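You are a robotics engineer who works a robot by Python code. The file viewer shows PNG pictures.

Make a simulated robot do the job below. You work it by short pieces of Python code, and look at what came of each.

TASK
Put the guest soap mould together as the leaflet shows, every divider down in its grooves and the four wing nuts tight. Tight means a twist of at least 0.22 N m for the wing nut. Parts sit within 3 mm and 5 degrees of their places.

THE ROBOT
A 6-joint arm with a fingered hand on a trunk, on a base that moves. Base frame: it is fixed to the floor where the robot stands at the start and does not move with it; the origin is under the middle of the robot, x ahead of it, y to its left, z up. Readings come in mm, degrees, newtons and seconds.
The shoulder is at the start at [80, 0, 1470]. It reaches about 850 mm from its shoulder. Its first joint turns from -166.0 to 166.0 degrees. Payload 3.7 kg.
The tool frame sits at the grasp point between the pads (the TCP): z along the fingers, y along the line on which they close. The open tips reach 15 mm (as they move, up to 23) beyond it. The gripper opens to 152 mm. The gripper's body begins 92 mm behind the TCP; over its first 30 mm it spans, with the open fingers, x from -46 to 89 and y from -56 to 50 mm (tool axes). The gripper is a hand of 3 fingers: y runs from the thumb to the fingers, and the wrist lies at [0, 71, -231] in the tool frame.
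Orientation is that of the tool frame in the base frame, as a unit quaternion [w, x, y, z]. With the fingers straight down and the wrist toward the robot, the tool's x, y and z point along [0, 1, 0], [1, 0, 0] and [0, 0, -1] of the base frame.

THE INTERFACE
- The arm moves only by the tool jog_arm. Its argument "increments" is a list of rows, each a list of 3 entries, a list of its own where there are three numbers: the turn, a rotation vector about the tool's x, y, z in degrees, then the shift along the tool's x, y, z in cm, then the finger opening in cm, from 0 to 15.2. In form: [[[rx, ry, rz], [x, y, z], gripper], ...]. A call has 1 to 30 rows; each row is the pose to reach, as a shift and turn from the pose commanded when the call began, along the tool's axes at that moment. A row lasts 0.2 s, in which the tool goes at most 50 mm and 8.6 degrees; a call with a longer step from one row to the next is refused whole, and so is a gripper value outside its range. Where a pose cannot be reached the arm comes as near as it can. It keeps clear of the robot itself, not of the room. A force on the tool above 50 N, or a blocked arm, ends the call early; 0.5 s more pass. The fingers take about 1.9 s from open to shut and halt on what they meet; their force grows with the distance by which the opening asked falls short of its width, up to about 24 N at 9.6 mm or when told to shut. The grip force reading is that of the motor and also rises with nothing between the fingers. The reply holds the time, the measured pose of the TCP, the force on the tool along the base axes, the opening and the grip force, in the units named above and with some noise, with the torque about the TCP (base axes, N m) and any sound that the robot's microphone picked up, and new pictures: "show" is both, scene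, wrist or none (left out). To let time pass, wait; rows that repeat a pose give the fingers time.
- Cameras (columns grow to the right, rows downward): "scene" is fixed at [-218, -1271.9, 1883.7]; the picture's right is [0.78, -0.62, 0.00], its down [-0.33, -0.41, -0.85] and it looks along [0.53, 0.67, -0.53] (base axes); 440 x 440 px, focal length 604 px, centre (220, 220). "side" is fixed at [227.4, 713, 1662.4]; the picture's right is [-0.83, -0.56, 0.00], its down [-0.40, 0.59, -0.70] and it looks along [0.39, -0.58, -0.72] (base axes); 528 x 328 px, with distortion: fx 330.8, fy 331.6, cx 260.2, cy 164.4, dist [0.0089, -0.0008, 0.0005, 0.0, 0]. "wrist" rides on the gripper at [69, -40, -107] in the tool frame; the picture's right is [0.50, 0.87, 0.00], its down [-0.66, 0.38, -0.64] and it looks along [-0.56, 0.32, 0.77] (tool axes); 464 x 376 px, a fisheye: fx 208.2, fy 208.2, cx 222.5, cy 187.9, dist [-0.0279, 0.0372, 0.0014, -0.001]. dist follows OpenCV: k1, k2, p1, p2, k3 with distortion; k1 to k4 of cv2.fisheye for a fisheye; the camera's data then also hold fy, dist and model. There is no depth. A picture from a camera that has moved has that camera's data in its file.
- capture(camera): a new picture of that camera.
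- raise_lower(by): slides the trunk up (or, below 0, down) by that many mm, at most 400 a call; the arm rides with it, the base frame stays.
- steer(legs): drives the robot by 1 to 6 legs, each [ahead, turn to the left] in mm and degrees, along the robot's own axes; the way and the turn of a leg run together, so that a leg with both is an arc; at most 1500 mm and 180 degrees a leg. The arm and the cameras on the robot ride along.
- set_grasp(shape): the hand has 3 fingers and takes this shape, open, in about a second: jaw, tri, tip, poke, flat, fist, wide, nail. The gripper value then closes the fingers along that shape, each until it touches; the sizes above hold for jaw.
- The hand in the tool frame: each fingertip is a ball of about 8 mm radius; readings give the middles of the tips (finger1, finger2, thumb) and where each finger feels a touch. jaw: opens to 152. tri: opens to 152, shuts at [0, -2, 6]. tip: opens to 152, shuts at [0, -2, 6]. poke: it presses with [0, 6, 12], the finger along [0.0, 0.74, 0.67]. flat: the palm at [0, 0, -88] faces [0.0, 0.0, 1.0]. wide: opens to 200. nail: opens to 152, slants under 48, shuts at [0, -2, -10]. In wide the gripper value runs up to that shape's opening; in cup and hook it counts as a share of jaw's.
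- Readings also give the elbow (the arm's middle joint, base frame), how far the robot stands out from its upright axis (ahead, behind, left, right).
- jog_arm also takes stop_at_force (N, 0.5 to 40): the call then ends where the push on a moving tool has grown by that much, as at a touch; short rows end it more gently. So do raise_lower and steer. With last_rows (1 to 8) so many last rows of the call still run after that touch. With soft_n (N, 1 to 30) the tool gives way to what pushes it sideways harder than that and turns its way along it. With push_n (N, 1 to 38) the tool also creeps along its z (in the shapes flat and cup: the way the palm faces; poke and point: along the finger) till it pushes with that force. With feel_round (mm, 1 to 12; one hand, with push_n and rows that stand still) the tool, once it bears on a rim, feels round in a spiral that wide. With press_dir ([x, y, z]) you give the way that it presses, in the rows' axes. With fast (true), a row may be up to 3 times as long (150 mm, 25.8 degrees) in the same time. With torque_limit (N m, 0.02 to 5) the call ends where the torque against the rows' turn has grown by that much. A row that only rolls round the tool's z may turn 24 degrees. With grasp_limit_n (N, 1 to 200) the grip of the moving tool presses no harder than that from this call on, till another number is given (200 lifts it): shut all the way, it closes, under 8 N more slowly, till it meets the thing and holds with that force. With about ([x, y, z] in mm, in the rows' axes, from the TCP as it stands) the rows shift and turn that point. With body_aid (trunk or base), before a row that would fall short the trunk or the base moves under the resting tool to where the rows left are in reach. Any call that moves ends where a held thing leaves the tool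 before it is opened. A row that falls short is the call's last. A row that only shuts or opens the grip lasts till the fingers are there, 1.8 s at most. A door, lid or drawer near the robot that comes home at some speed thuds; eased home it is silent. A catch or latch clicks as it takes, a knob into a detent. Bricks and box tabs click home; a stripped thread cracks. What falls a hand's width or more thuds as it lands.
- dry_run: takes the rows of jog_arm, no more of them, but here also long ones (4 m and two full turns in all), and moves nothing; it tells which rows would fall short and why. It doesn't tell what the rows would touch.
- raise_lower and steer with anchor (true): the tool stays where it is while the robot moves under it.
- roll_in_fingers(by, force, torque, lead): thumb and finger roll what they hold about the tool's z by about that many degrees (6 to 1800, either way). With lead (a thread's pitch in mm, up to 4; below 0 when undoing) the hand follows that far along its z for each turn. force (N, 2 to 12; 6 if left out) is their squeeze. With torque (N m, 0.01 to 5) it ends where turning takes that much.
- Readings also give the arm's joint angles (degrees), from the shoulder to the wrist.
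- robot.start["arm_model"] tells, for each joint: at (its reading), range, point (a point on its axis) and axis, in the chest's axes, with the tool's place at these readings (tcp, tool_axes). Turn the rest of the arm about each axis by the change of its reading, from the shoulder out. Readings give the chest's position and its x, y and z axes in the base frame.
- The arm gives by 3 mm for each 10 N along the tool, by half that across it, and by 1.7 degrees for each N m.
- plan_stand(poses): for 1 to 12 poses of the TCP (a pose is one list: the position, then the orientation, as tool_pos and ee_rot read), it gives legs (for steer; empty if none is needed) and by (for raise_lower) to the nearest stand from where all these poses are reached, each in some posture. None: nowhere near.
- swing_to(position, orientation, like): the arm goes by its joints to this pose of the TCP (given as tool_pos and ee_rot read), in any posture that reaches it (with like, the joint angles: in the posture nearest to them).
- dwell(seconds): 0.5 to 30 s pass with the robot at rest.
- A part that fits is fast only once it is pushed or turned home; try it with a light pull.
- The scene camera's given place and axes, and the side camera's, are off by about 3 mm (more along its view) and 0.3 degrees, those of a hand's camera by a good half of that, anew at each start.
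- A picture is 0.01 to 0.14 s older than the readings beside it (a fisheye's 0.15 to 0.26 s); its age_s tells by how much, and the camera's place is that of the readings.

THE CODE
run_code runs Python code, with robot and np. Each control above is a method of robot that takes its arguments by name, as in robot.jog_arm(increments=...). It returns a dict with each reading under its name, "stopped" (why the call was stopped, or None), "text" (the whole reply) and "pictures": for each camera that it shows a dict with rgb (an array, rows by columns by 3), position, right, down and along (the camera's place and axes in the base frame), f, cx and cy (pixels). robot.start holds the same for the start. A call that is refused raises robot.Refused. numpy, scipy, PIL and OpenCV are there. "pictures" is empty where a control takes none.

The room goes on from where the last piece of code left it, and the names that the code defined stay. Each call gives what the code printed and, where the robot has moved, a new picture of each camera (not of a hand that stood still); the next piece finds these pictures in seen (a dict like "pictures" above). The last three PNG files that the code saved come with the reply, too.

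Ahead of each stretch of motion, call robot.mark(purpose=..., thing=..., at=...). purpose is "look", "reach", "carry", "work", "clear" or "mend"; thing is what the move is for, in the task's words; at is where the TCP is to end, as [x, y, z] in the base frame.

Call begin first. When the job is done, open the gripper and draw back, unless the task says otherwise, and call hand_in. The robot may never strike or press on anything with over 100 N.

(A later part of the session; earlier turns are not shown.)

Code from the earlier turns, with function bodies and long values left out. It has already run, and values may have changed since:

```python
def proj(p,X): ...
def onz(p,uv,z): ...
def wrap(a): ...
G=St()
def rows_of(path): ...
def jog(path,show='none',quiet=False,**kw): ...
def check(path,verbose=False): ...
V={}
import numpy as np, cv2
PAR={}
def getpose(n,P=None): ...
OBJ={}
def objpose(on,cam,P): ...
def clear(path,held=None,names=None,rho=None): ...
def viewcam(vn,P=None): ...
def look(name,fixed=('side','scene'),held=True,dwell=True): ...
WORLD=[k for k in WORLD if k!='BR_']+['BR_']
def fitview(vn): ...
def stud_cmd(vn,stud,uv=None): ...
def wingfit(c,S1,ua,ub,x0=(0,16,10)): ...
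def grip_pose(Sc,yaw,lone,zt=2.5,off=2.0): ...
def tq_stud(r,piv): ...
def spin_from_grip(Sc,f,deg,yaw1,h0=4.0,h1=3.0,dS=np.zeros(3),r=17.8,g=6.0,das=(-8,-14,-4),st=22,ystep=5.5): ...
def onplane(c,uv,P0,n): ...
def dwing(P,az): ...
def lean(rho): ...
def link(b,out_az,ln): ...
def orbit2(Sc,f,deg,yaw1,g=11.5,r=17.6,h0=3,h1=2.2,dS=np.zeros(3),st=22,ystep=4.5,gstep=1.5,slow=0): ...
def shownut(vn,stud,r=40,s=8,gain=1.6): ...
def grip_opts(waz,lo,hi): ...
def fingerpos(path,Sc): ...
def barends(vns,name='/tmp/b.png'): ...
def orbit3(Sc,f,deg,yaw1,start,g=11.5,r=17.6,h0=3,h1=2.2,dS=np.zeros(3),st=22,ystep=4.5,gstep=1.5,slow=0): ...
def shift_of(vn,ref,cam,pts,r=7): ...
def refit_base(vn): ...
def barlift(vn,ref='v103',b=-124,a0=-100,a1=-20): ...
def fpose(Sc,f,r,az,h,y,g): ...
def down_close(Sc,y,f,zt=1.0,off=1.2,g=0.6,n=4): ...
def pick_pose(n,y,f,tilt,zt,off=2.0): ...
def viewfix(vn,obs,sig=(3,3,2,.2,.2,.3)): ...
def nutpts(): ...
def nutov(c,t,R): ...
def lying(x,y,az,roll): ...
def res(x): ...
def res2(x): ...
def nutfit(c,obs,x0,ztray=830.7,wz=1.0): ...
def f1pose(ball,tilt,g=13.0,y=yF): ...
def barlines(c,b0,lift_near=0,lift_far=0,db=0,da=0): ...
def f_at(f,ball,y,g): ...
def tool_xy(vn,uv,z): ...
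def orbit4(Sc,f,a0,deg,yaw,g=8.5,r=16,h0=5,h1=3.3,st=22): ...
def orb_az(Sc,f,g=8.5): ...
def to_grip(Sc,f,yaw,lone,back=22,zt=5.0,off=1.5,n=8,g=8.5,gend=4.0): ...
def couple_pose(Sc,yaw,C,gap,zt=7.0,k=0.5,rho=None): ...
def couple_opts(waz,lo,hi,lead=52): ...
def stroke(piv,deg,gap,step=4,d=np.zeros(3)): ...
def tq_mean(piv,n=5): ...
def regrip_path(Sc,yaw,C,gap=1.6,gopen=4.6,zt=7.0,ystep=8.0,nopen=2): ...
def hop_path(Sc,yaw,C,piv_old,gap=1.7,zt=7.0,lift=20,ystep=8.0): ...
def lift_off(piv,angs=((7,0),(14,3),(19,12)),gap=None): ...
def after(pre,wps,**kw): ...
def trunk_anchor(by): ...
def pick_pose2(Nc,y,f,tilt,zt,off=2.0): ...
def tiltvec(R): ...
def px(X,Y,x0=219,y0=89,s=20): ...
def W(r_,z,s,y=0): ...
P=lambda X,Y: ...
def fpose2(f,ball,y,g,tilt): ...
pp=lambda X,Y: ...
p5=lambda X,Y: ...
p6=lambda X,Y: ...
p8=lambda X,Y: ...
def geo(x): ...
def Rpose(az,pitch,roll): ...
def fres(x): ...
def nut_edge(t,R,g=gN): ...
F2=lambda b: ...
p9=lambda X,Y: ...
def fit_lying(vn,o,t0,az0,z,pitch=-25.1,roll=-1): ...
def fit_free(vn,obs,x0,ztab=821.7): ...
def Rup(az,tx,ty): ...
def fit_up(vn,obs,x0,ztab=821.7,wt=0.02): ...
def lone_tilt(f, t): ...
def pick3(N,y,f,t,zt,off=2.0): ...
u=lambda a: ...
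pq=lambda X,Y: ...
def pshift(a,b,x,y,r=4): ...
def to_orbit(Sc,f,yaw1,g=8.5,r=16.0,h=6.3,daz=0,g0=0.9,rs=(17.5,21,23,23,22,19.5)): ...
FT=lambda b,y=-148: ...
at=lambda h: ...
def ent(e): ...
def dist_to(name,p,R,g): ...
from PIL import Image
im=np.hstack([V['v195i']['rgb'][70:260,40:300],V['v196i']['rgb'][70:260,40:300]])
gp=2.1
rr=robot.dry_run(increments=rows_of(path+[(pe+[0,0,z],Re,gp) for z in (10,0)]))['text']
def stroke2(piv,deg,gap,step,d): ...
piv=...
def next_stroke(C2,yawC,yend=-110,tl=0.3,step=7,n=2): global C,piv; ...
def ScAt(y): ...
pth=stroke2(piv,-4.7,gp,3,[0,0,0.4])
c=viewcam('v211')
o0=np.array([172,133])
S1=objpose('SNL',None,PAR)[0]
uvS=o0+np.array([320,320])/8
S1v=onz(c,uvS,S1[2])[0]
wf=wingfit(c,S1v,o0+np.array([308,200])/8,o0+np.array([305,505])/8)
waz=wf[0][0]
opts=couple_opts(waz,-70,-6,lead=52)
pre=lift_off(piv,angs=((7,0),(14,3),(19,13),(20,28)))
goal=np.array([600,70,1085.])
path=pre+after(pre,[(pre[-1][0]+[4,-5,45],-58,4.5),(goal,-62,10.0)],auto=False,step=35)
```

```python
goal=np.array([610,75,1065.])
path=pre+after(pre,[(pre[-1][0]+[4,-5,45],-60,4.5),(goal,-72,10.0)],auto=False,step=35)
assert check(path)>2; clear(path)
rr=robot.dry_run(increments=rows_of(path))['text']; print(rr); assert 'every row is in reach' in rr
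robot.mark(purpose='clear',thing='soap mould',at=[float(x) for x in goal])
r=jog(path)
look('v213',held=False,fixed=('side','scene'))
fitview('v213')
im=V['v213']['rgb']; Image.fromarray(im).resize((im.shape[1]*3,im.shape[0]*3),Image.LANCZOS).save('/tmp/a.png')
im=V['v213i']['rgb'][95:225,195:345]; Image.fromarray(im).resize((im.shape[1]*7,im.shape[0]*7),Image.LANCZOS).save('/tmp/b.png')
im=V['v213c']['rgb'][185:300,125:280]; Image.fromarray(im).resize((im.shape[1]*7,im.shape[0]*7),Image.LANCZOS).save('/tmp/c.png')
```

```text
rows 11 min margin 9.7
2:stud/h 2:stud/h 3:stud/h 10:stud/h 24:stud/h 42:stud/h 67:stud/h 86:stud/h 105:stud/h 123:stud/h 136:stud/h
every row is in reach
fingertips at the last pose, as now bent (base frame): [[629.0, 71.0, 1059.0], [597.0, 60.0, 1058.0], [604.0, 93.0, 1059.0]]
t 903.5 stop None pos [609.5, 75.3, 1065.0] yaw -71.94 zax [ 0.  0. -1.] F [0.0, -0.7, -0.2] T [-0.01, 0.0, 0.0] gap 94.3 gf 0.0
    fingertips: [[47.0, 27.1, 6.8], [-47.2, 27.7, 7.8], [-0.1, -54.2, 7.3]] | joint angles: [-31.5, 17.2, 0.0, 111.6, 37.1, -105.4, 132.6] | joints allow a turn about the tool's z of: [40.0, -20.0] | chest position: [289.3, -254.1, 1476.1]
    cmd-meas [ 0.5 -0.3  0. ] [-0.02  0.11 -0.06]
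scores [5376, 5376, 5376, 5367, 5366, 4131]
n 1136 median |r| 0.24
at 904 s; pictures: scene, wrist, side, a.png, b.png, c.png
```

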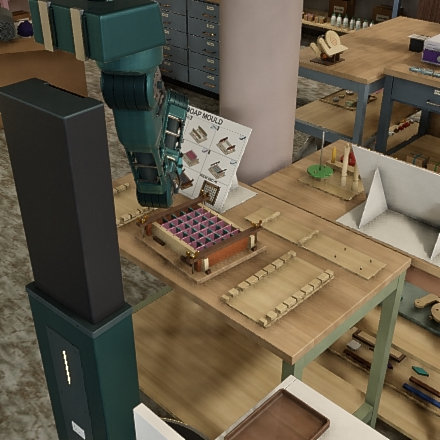

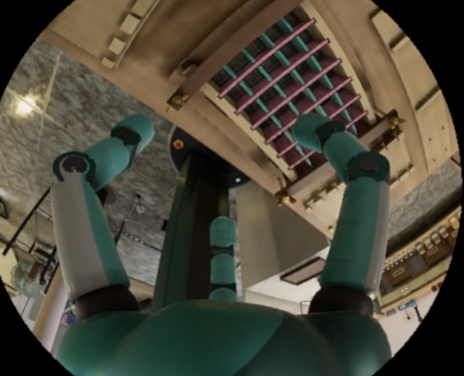

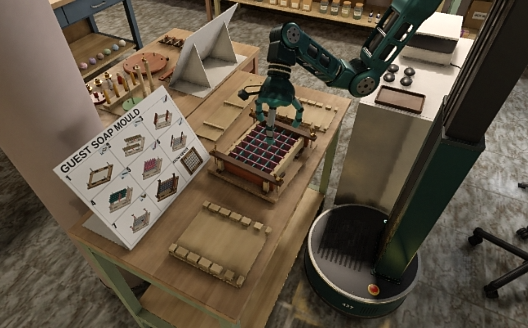

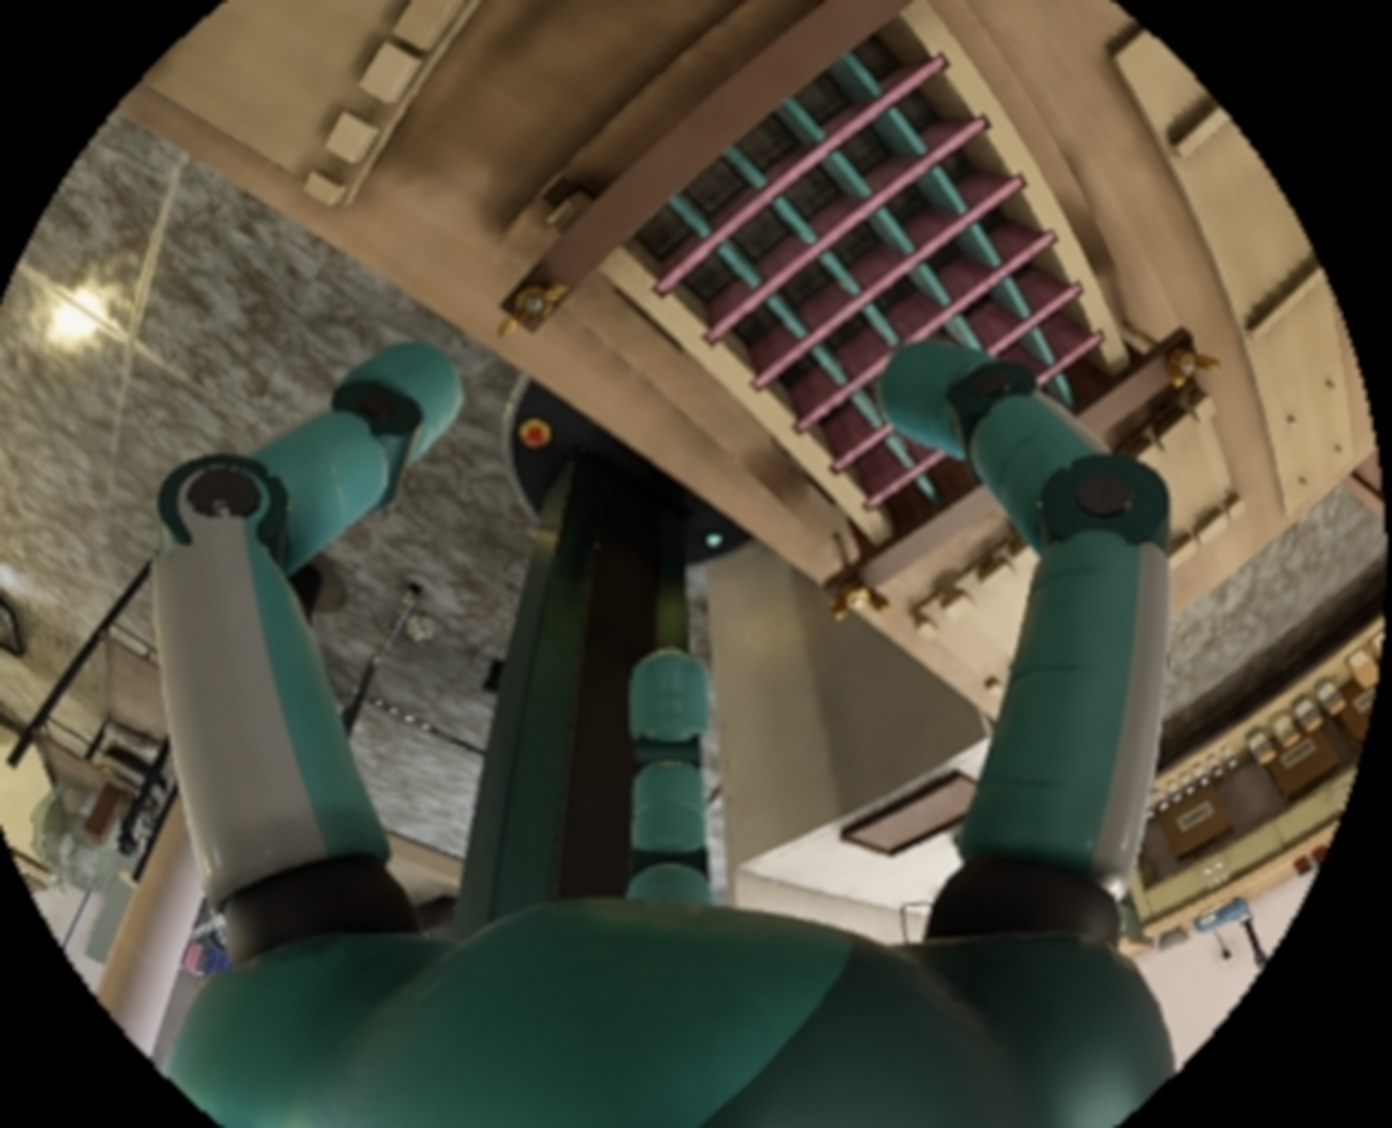

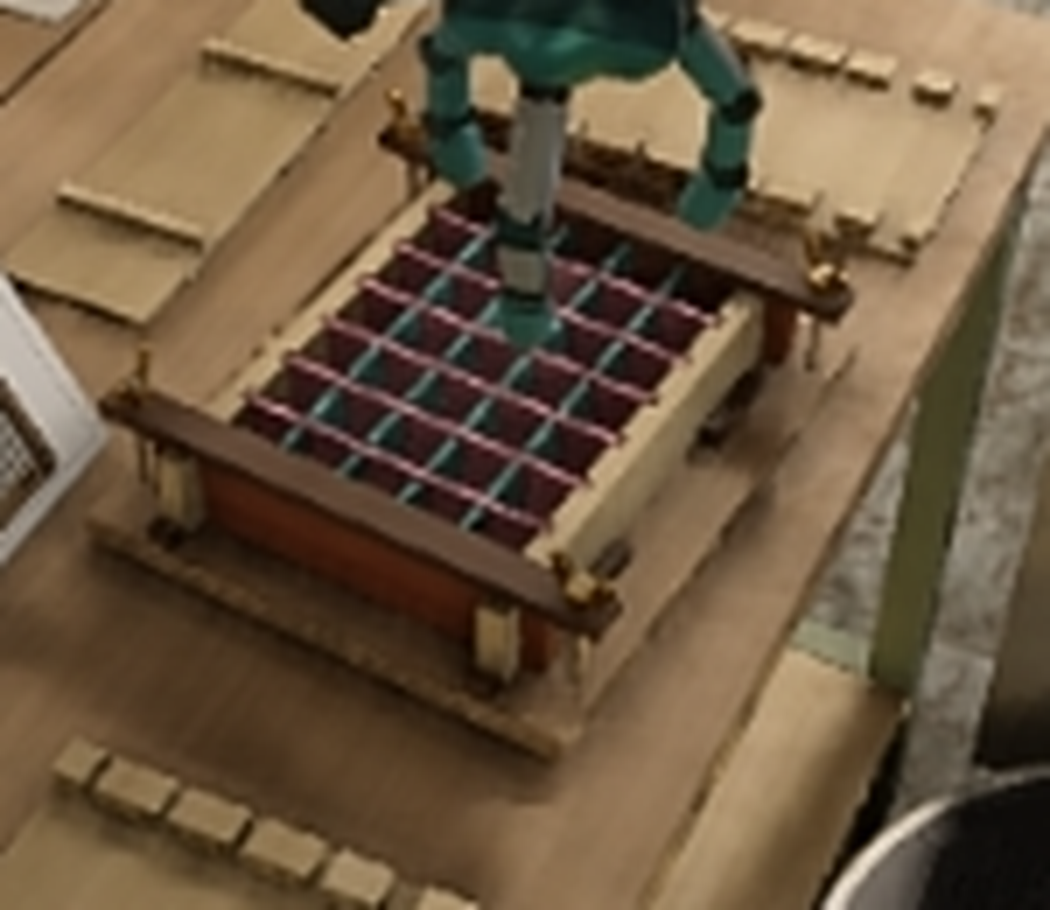

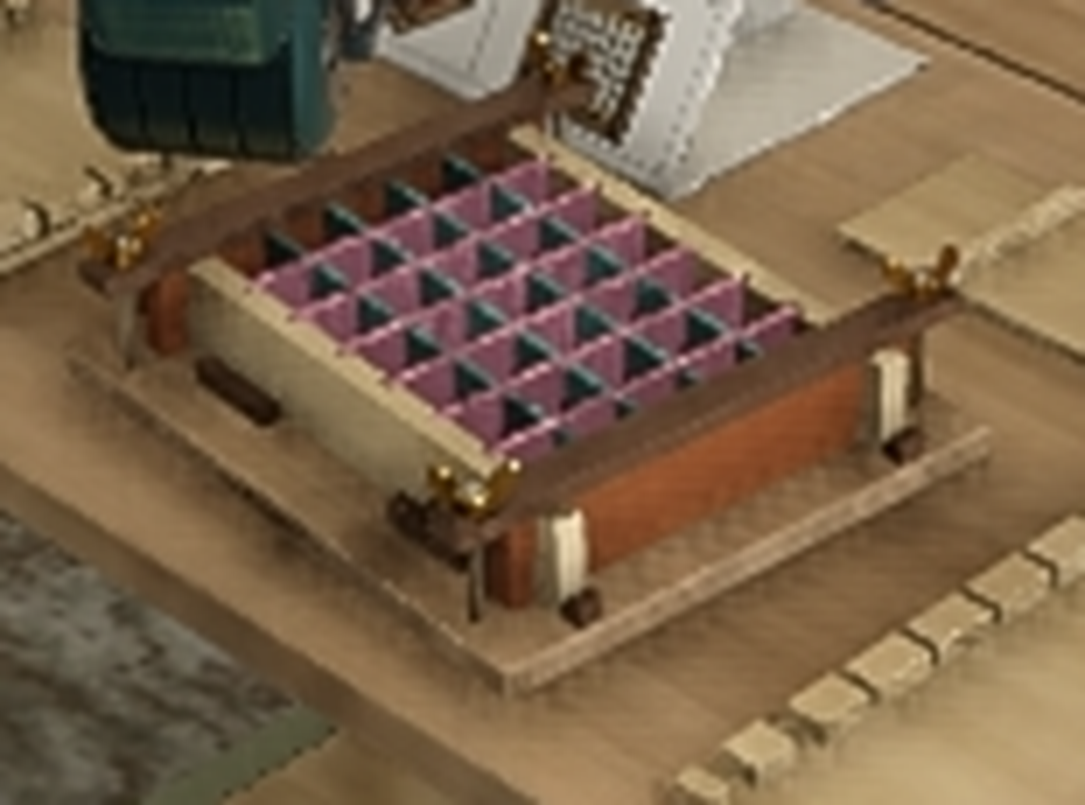

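```python
from PIL import ImageDraw
tb,Rb=getpose('base')
for on in WORLD[1:]:
    t,R=objpose(on,None,PAR); bx=OBJ[on]['shape'](PAR)[1]
    P=np.array([[x,y,z] for lo,hi in bx for x in(lo[0],hi[0]) for y in(lo[1],hi[1]) for z in(lo[2],hi[2])],float)@R.T+t
    Pb=(P-tb)@Rb; print(on,'z range in base %.1f..%.1f'%(Pb[:,2].min(),Pb[:,2].max()))
def overlay(vn,box,s,fn):
    c=viewcam(vn); im=V[vn]['rgb'][box[1]:box[3],box[0]:box[2]]
    I=Image.fromarray(np.clip(im*1.25,0,255).astype(np.uint8)).resize((im.shape[1]*s,im.shape[0]*s),Image.LANCZOS); d=ImageDraw.Draw(I)
    for on in WORLD[1:]:
        t,R=objpose(on,None,PAR); bx=OBJ[on]['shape'](PAR)[1]
        P=np.array([[x,y,z] for lo,hi in bx for x in(lo[0],hi[0]) for y in(lo[1],hi[1]) for z in(lo[2],hi[2])],float)@R.T+t
        Pb=(P-tb)@Rb; lo=Pb.min(0); hi=Pb.max(0)
        cs=[[lo[0],lo[1]],[hi[0],lo[1]],[hi[0],hi[1]],[lo[0],hi[1]],[lo[0],lo[1]]]
        for a,b in zip(cs[:-1],cs[1:]):
            n=max(2,int(np.hypot(a[0]-b[0],a[1]-b[1])/5)); pts=np.c_[np.linspace(a,b,n),np.full(n,hi[2])]@Rb.T+tb
            for q in (proj(c,pts)-box[:2])*s: d.ellipse([q[0]-1,q[1]-1,q[0]+1,q[1]+1],fill=(0,255,0) if on[0]!='T' else (255,255,0))
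    I.save(fn)
overlay('v213',np.array([150,0,420,215]),5,'/tmp/a.png')
overlay('v211',np.array([190,0,464,215]),5,'/tmp/b.png')
overlay('v206',np.array([140,120,410,320]),5,'/tmp/c.png')
print([l for e in G.log[-150:] for l in e['text'].split('\n') if 'sound' in l.lower() or 'heard' in l.lower() or 'crack' in l.lower()])
```

```text
wF z range in base 0.7..45.7
wN z range in base 0.7..45.7
eR z range in base 0.8..45.8
eL z range in base 0.8..45.8
T1 z range in base 3.6..43.7
T2 z range in base 3.6..43.6
T3 z range in base 3.6..43.6
T4 z range in base 3.6..43.6
P1 z range in base 3.6..43.6
P2 z range in base 3.6..43.6
P3 z range in base 3.6..43.6
P4 z range in base 3.6..43.6
P5 z range in base 3.6..43.6
P6 z range in base 3.6..43.6
BL_ z range in base 46.3..55.0
BR_ z range in base 46.3..55.0
['heard: thud']
at 904 s; pictures: a.png, b.png, c.png
```

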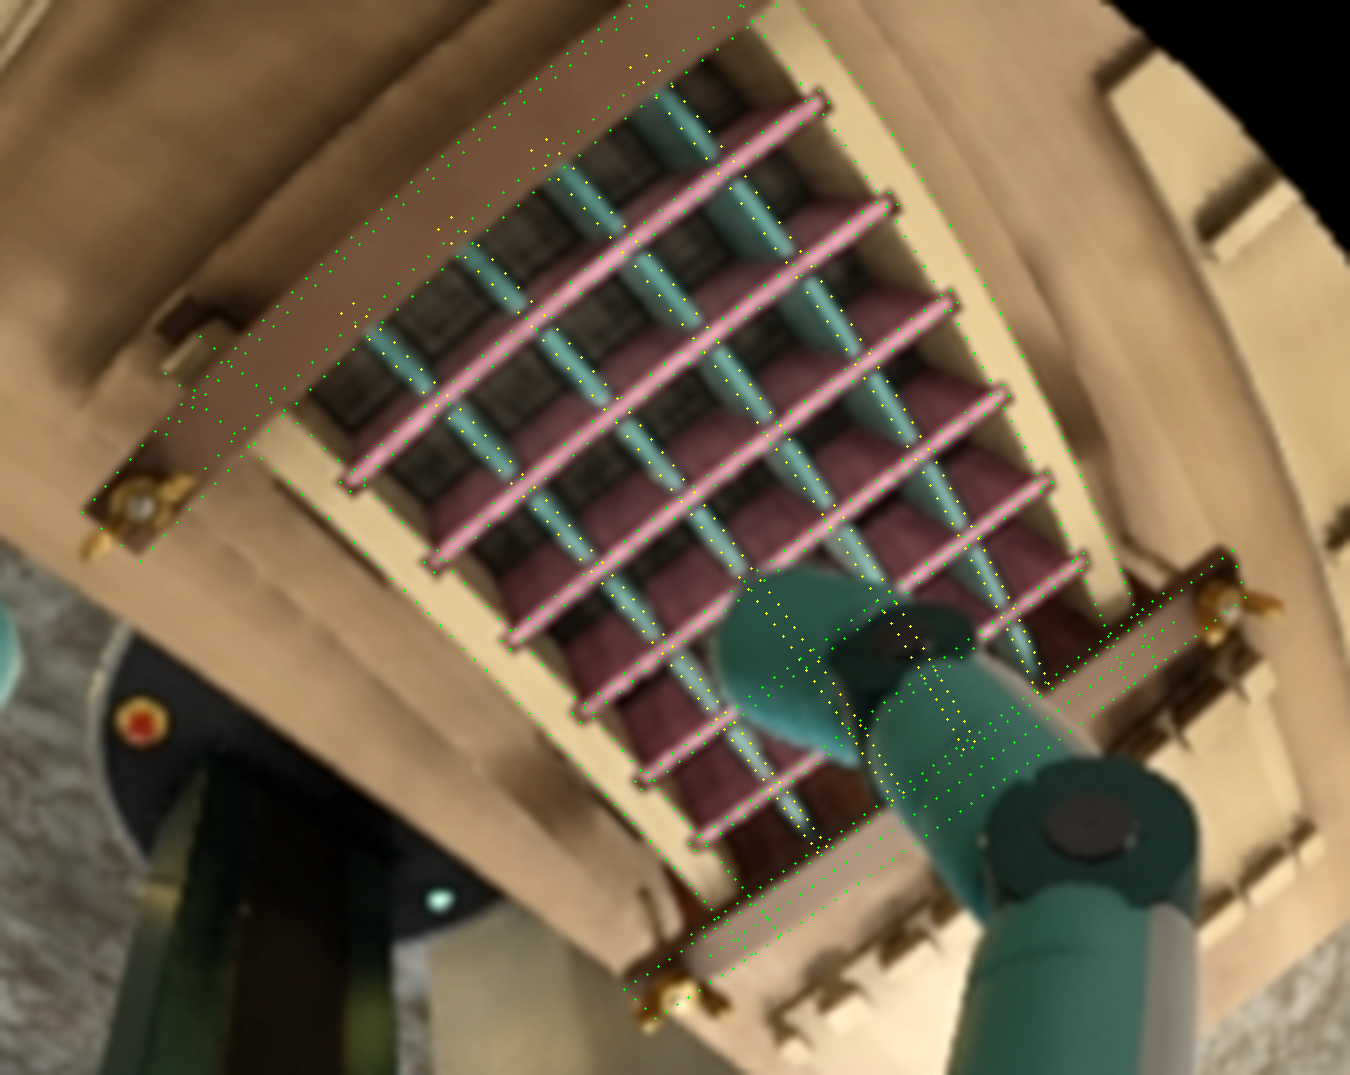

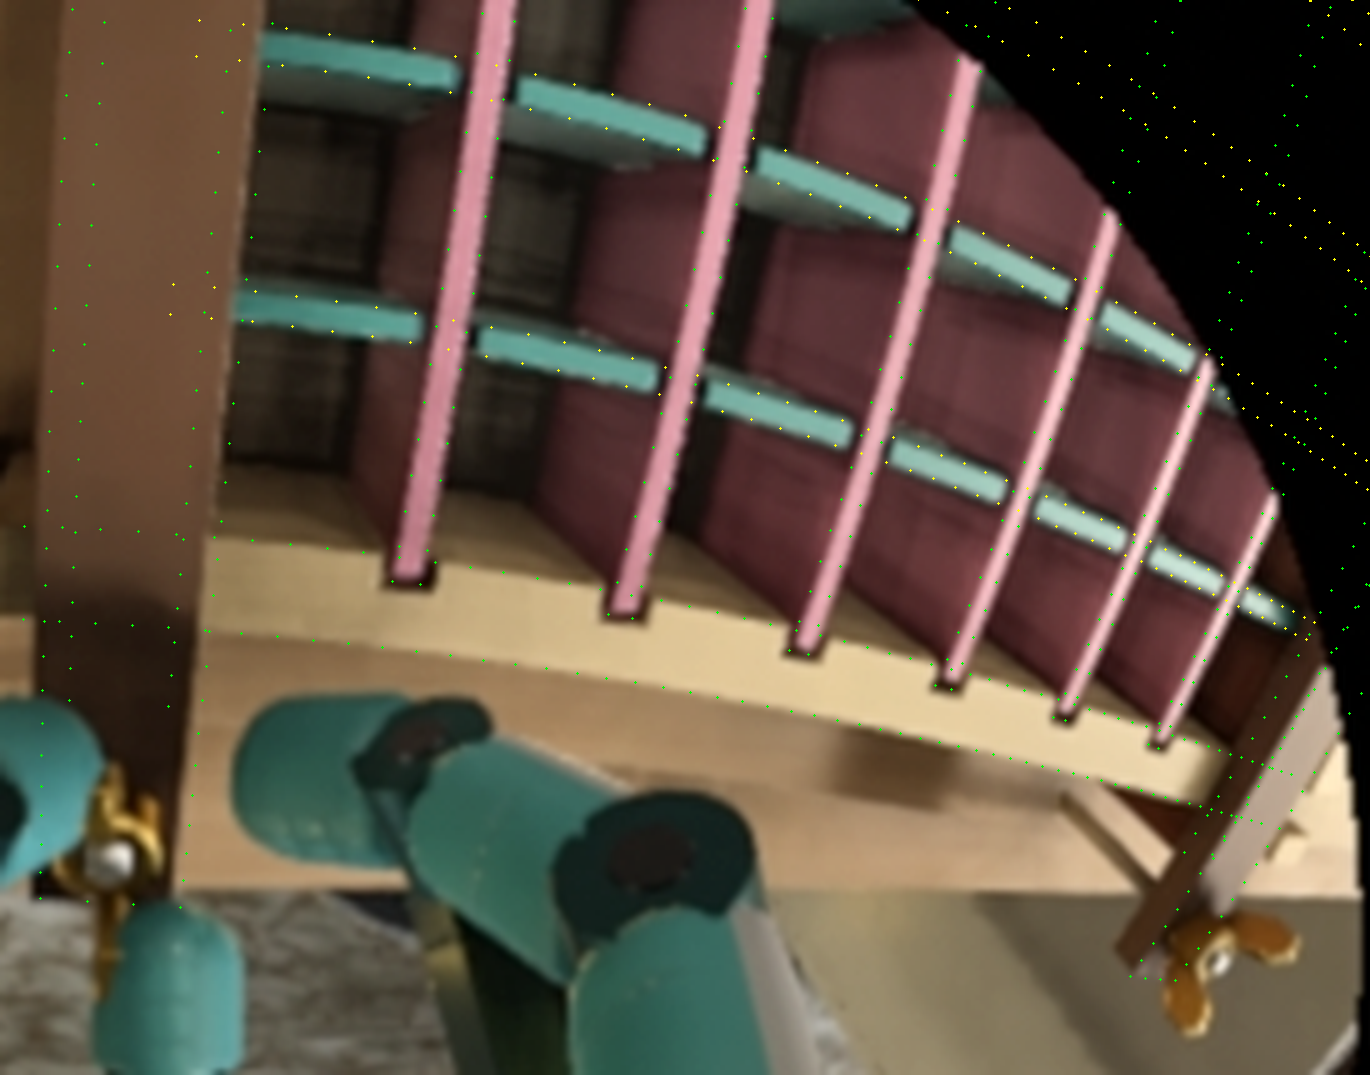

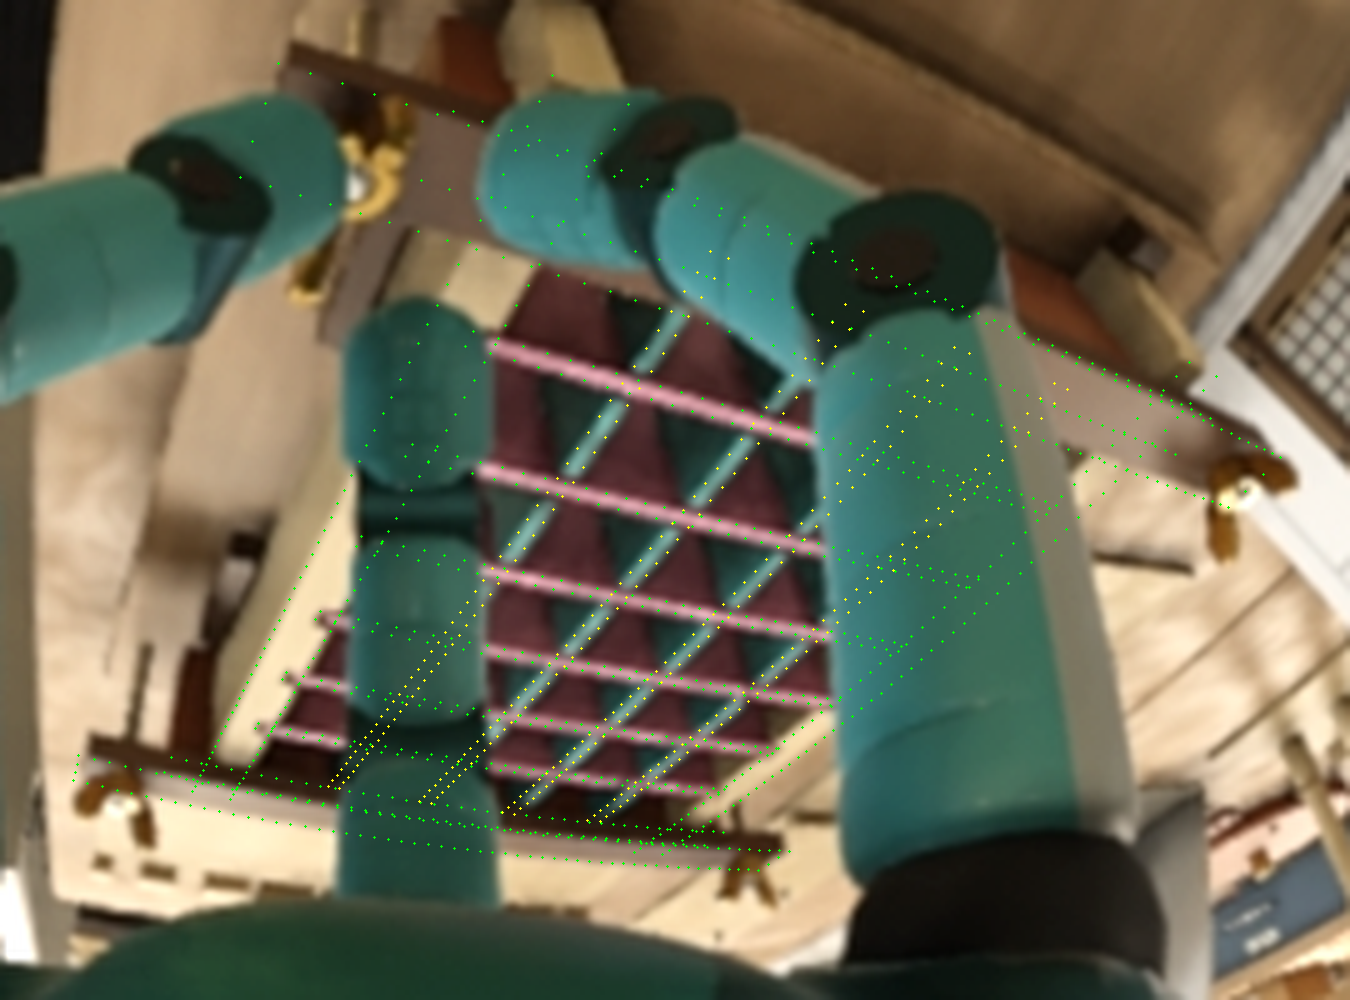

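```python
print([(e['time_s'],l) for e in G.log for l in e['text'].split('\n') if 'heard' in l.lower()])
print(max(np.linalg.norm(e['wrist_force']) for e in G.log))
```

```text
[(682.0, 'heard: thud')]
7.559761901012491
at 904 s; pictures: none, as the robot has not moved
```

Request:
hand_in()

```text
Handed in.
```

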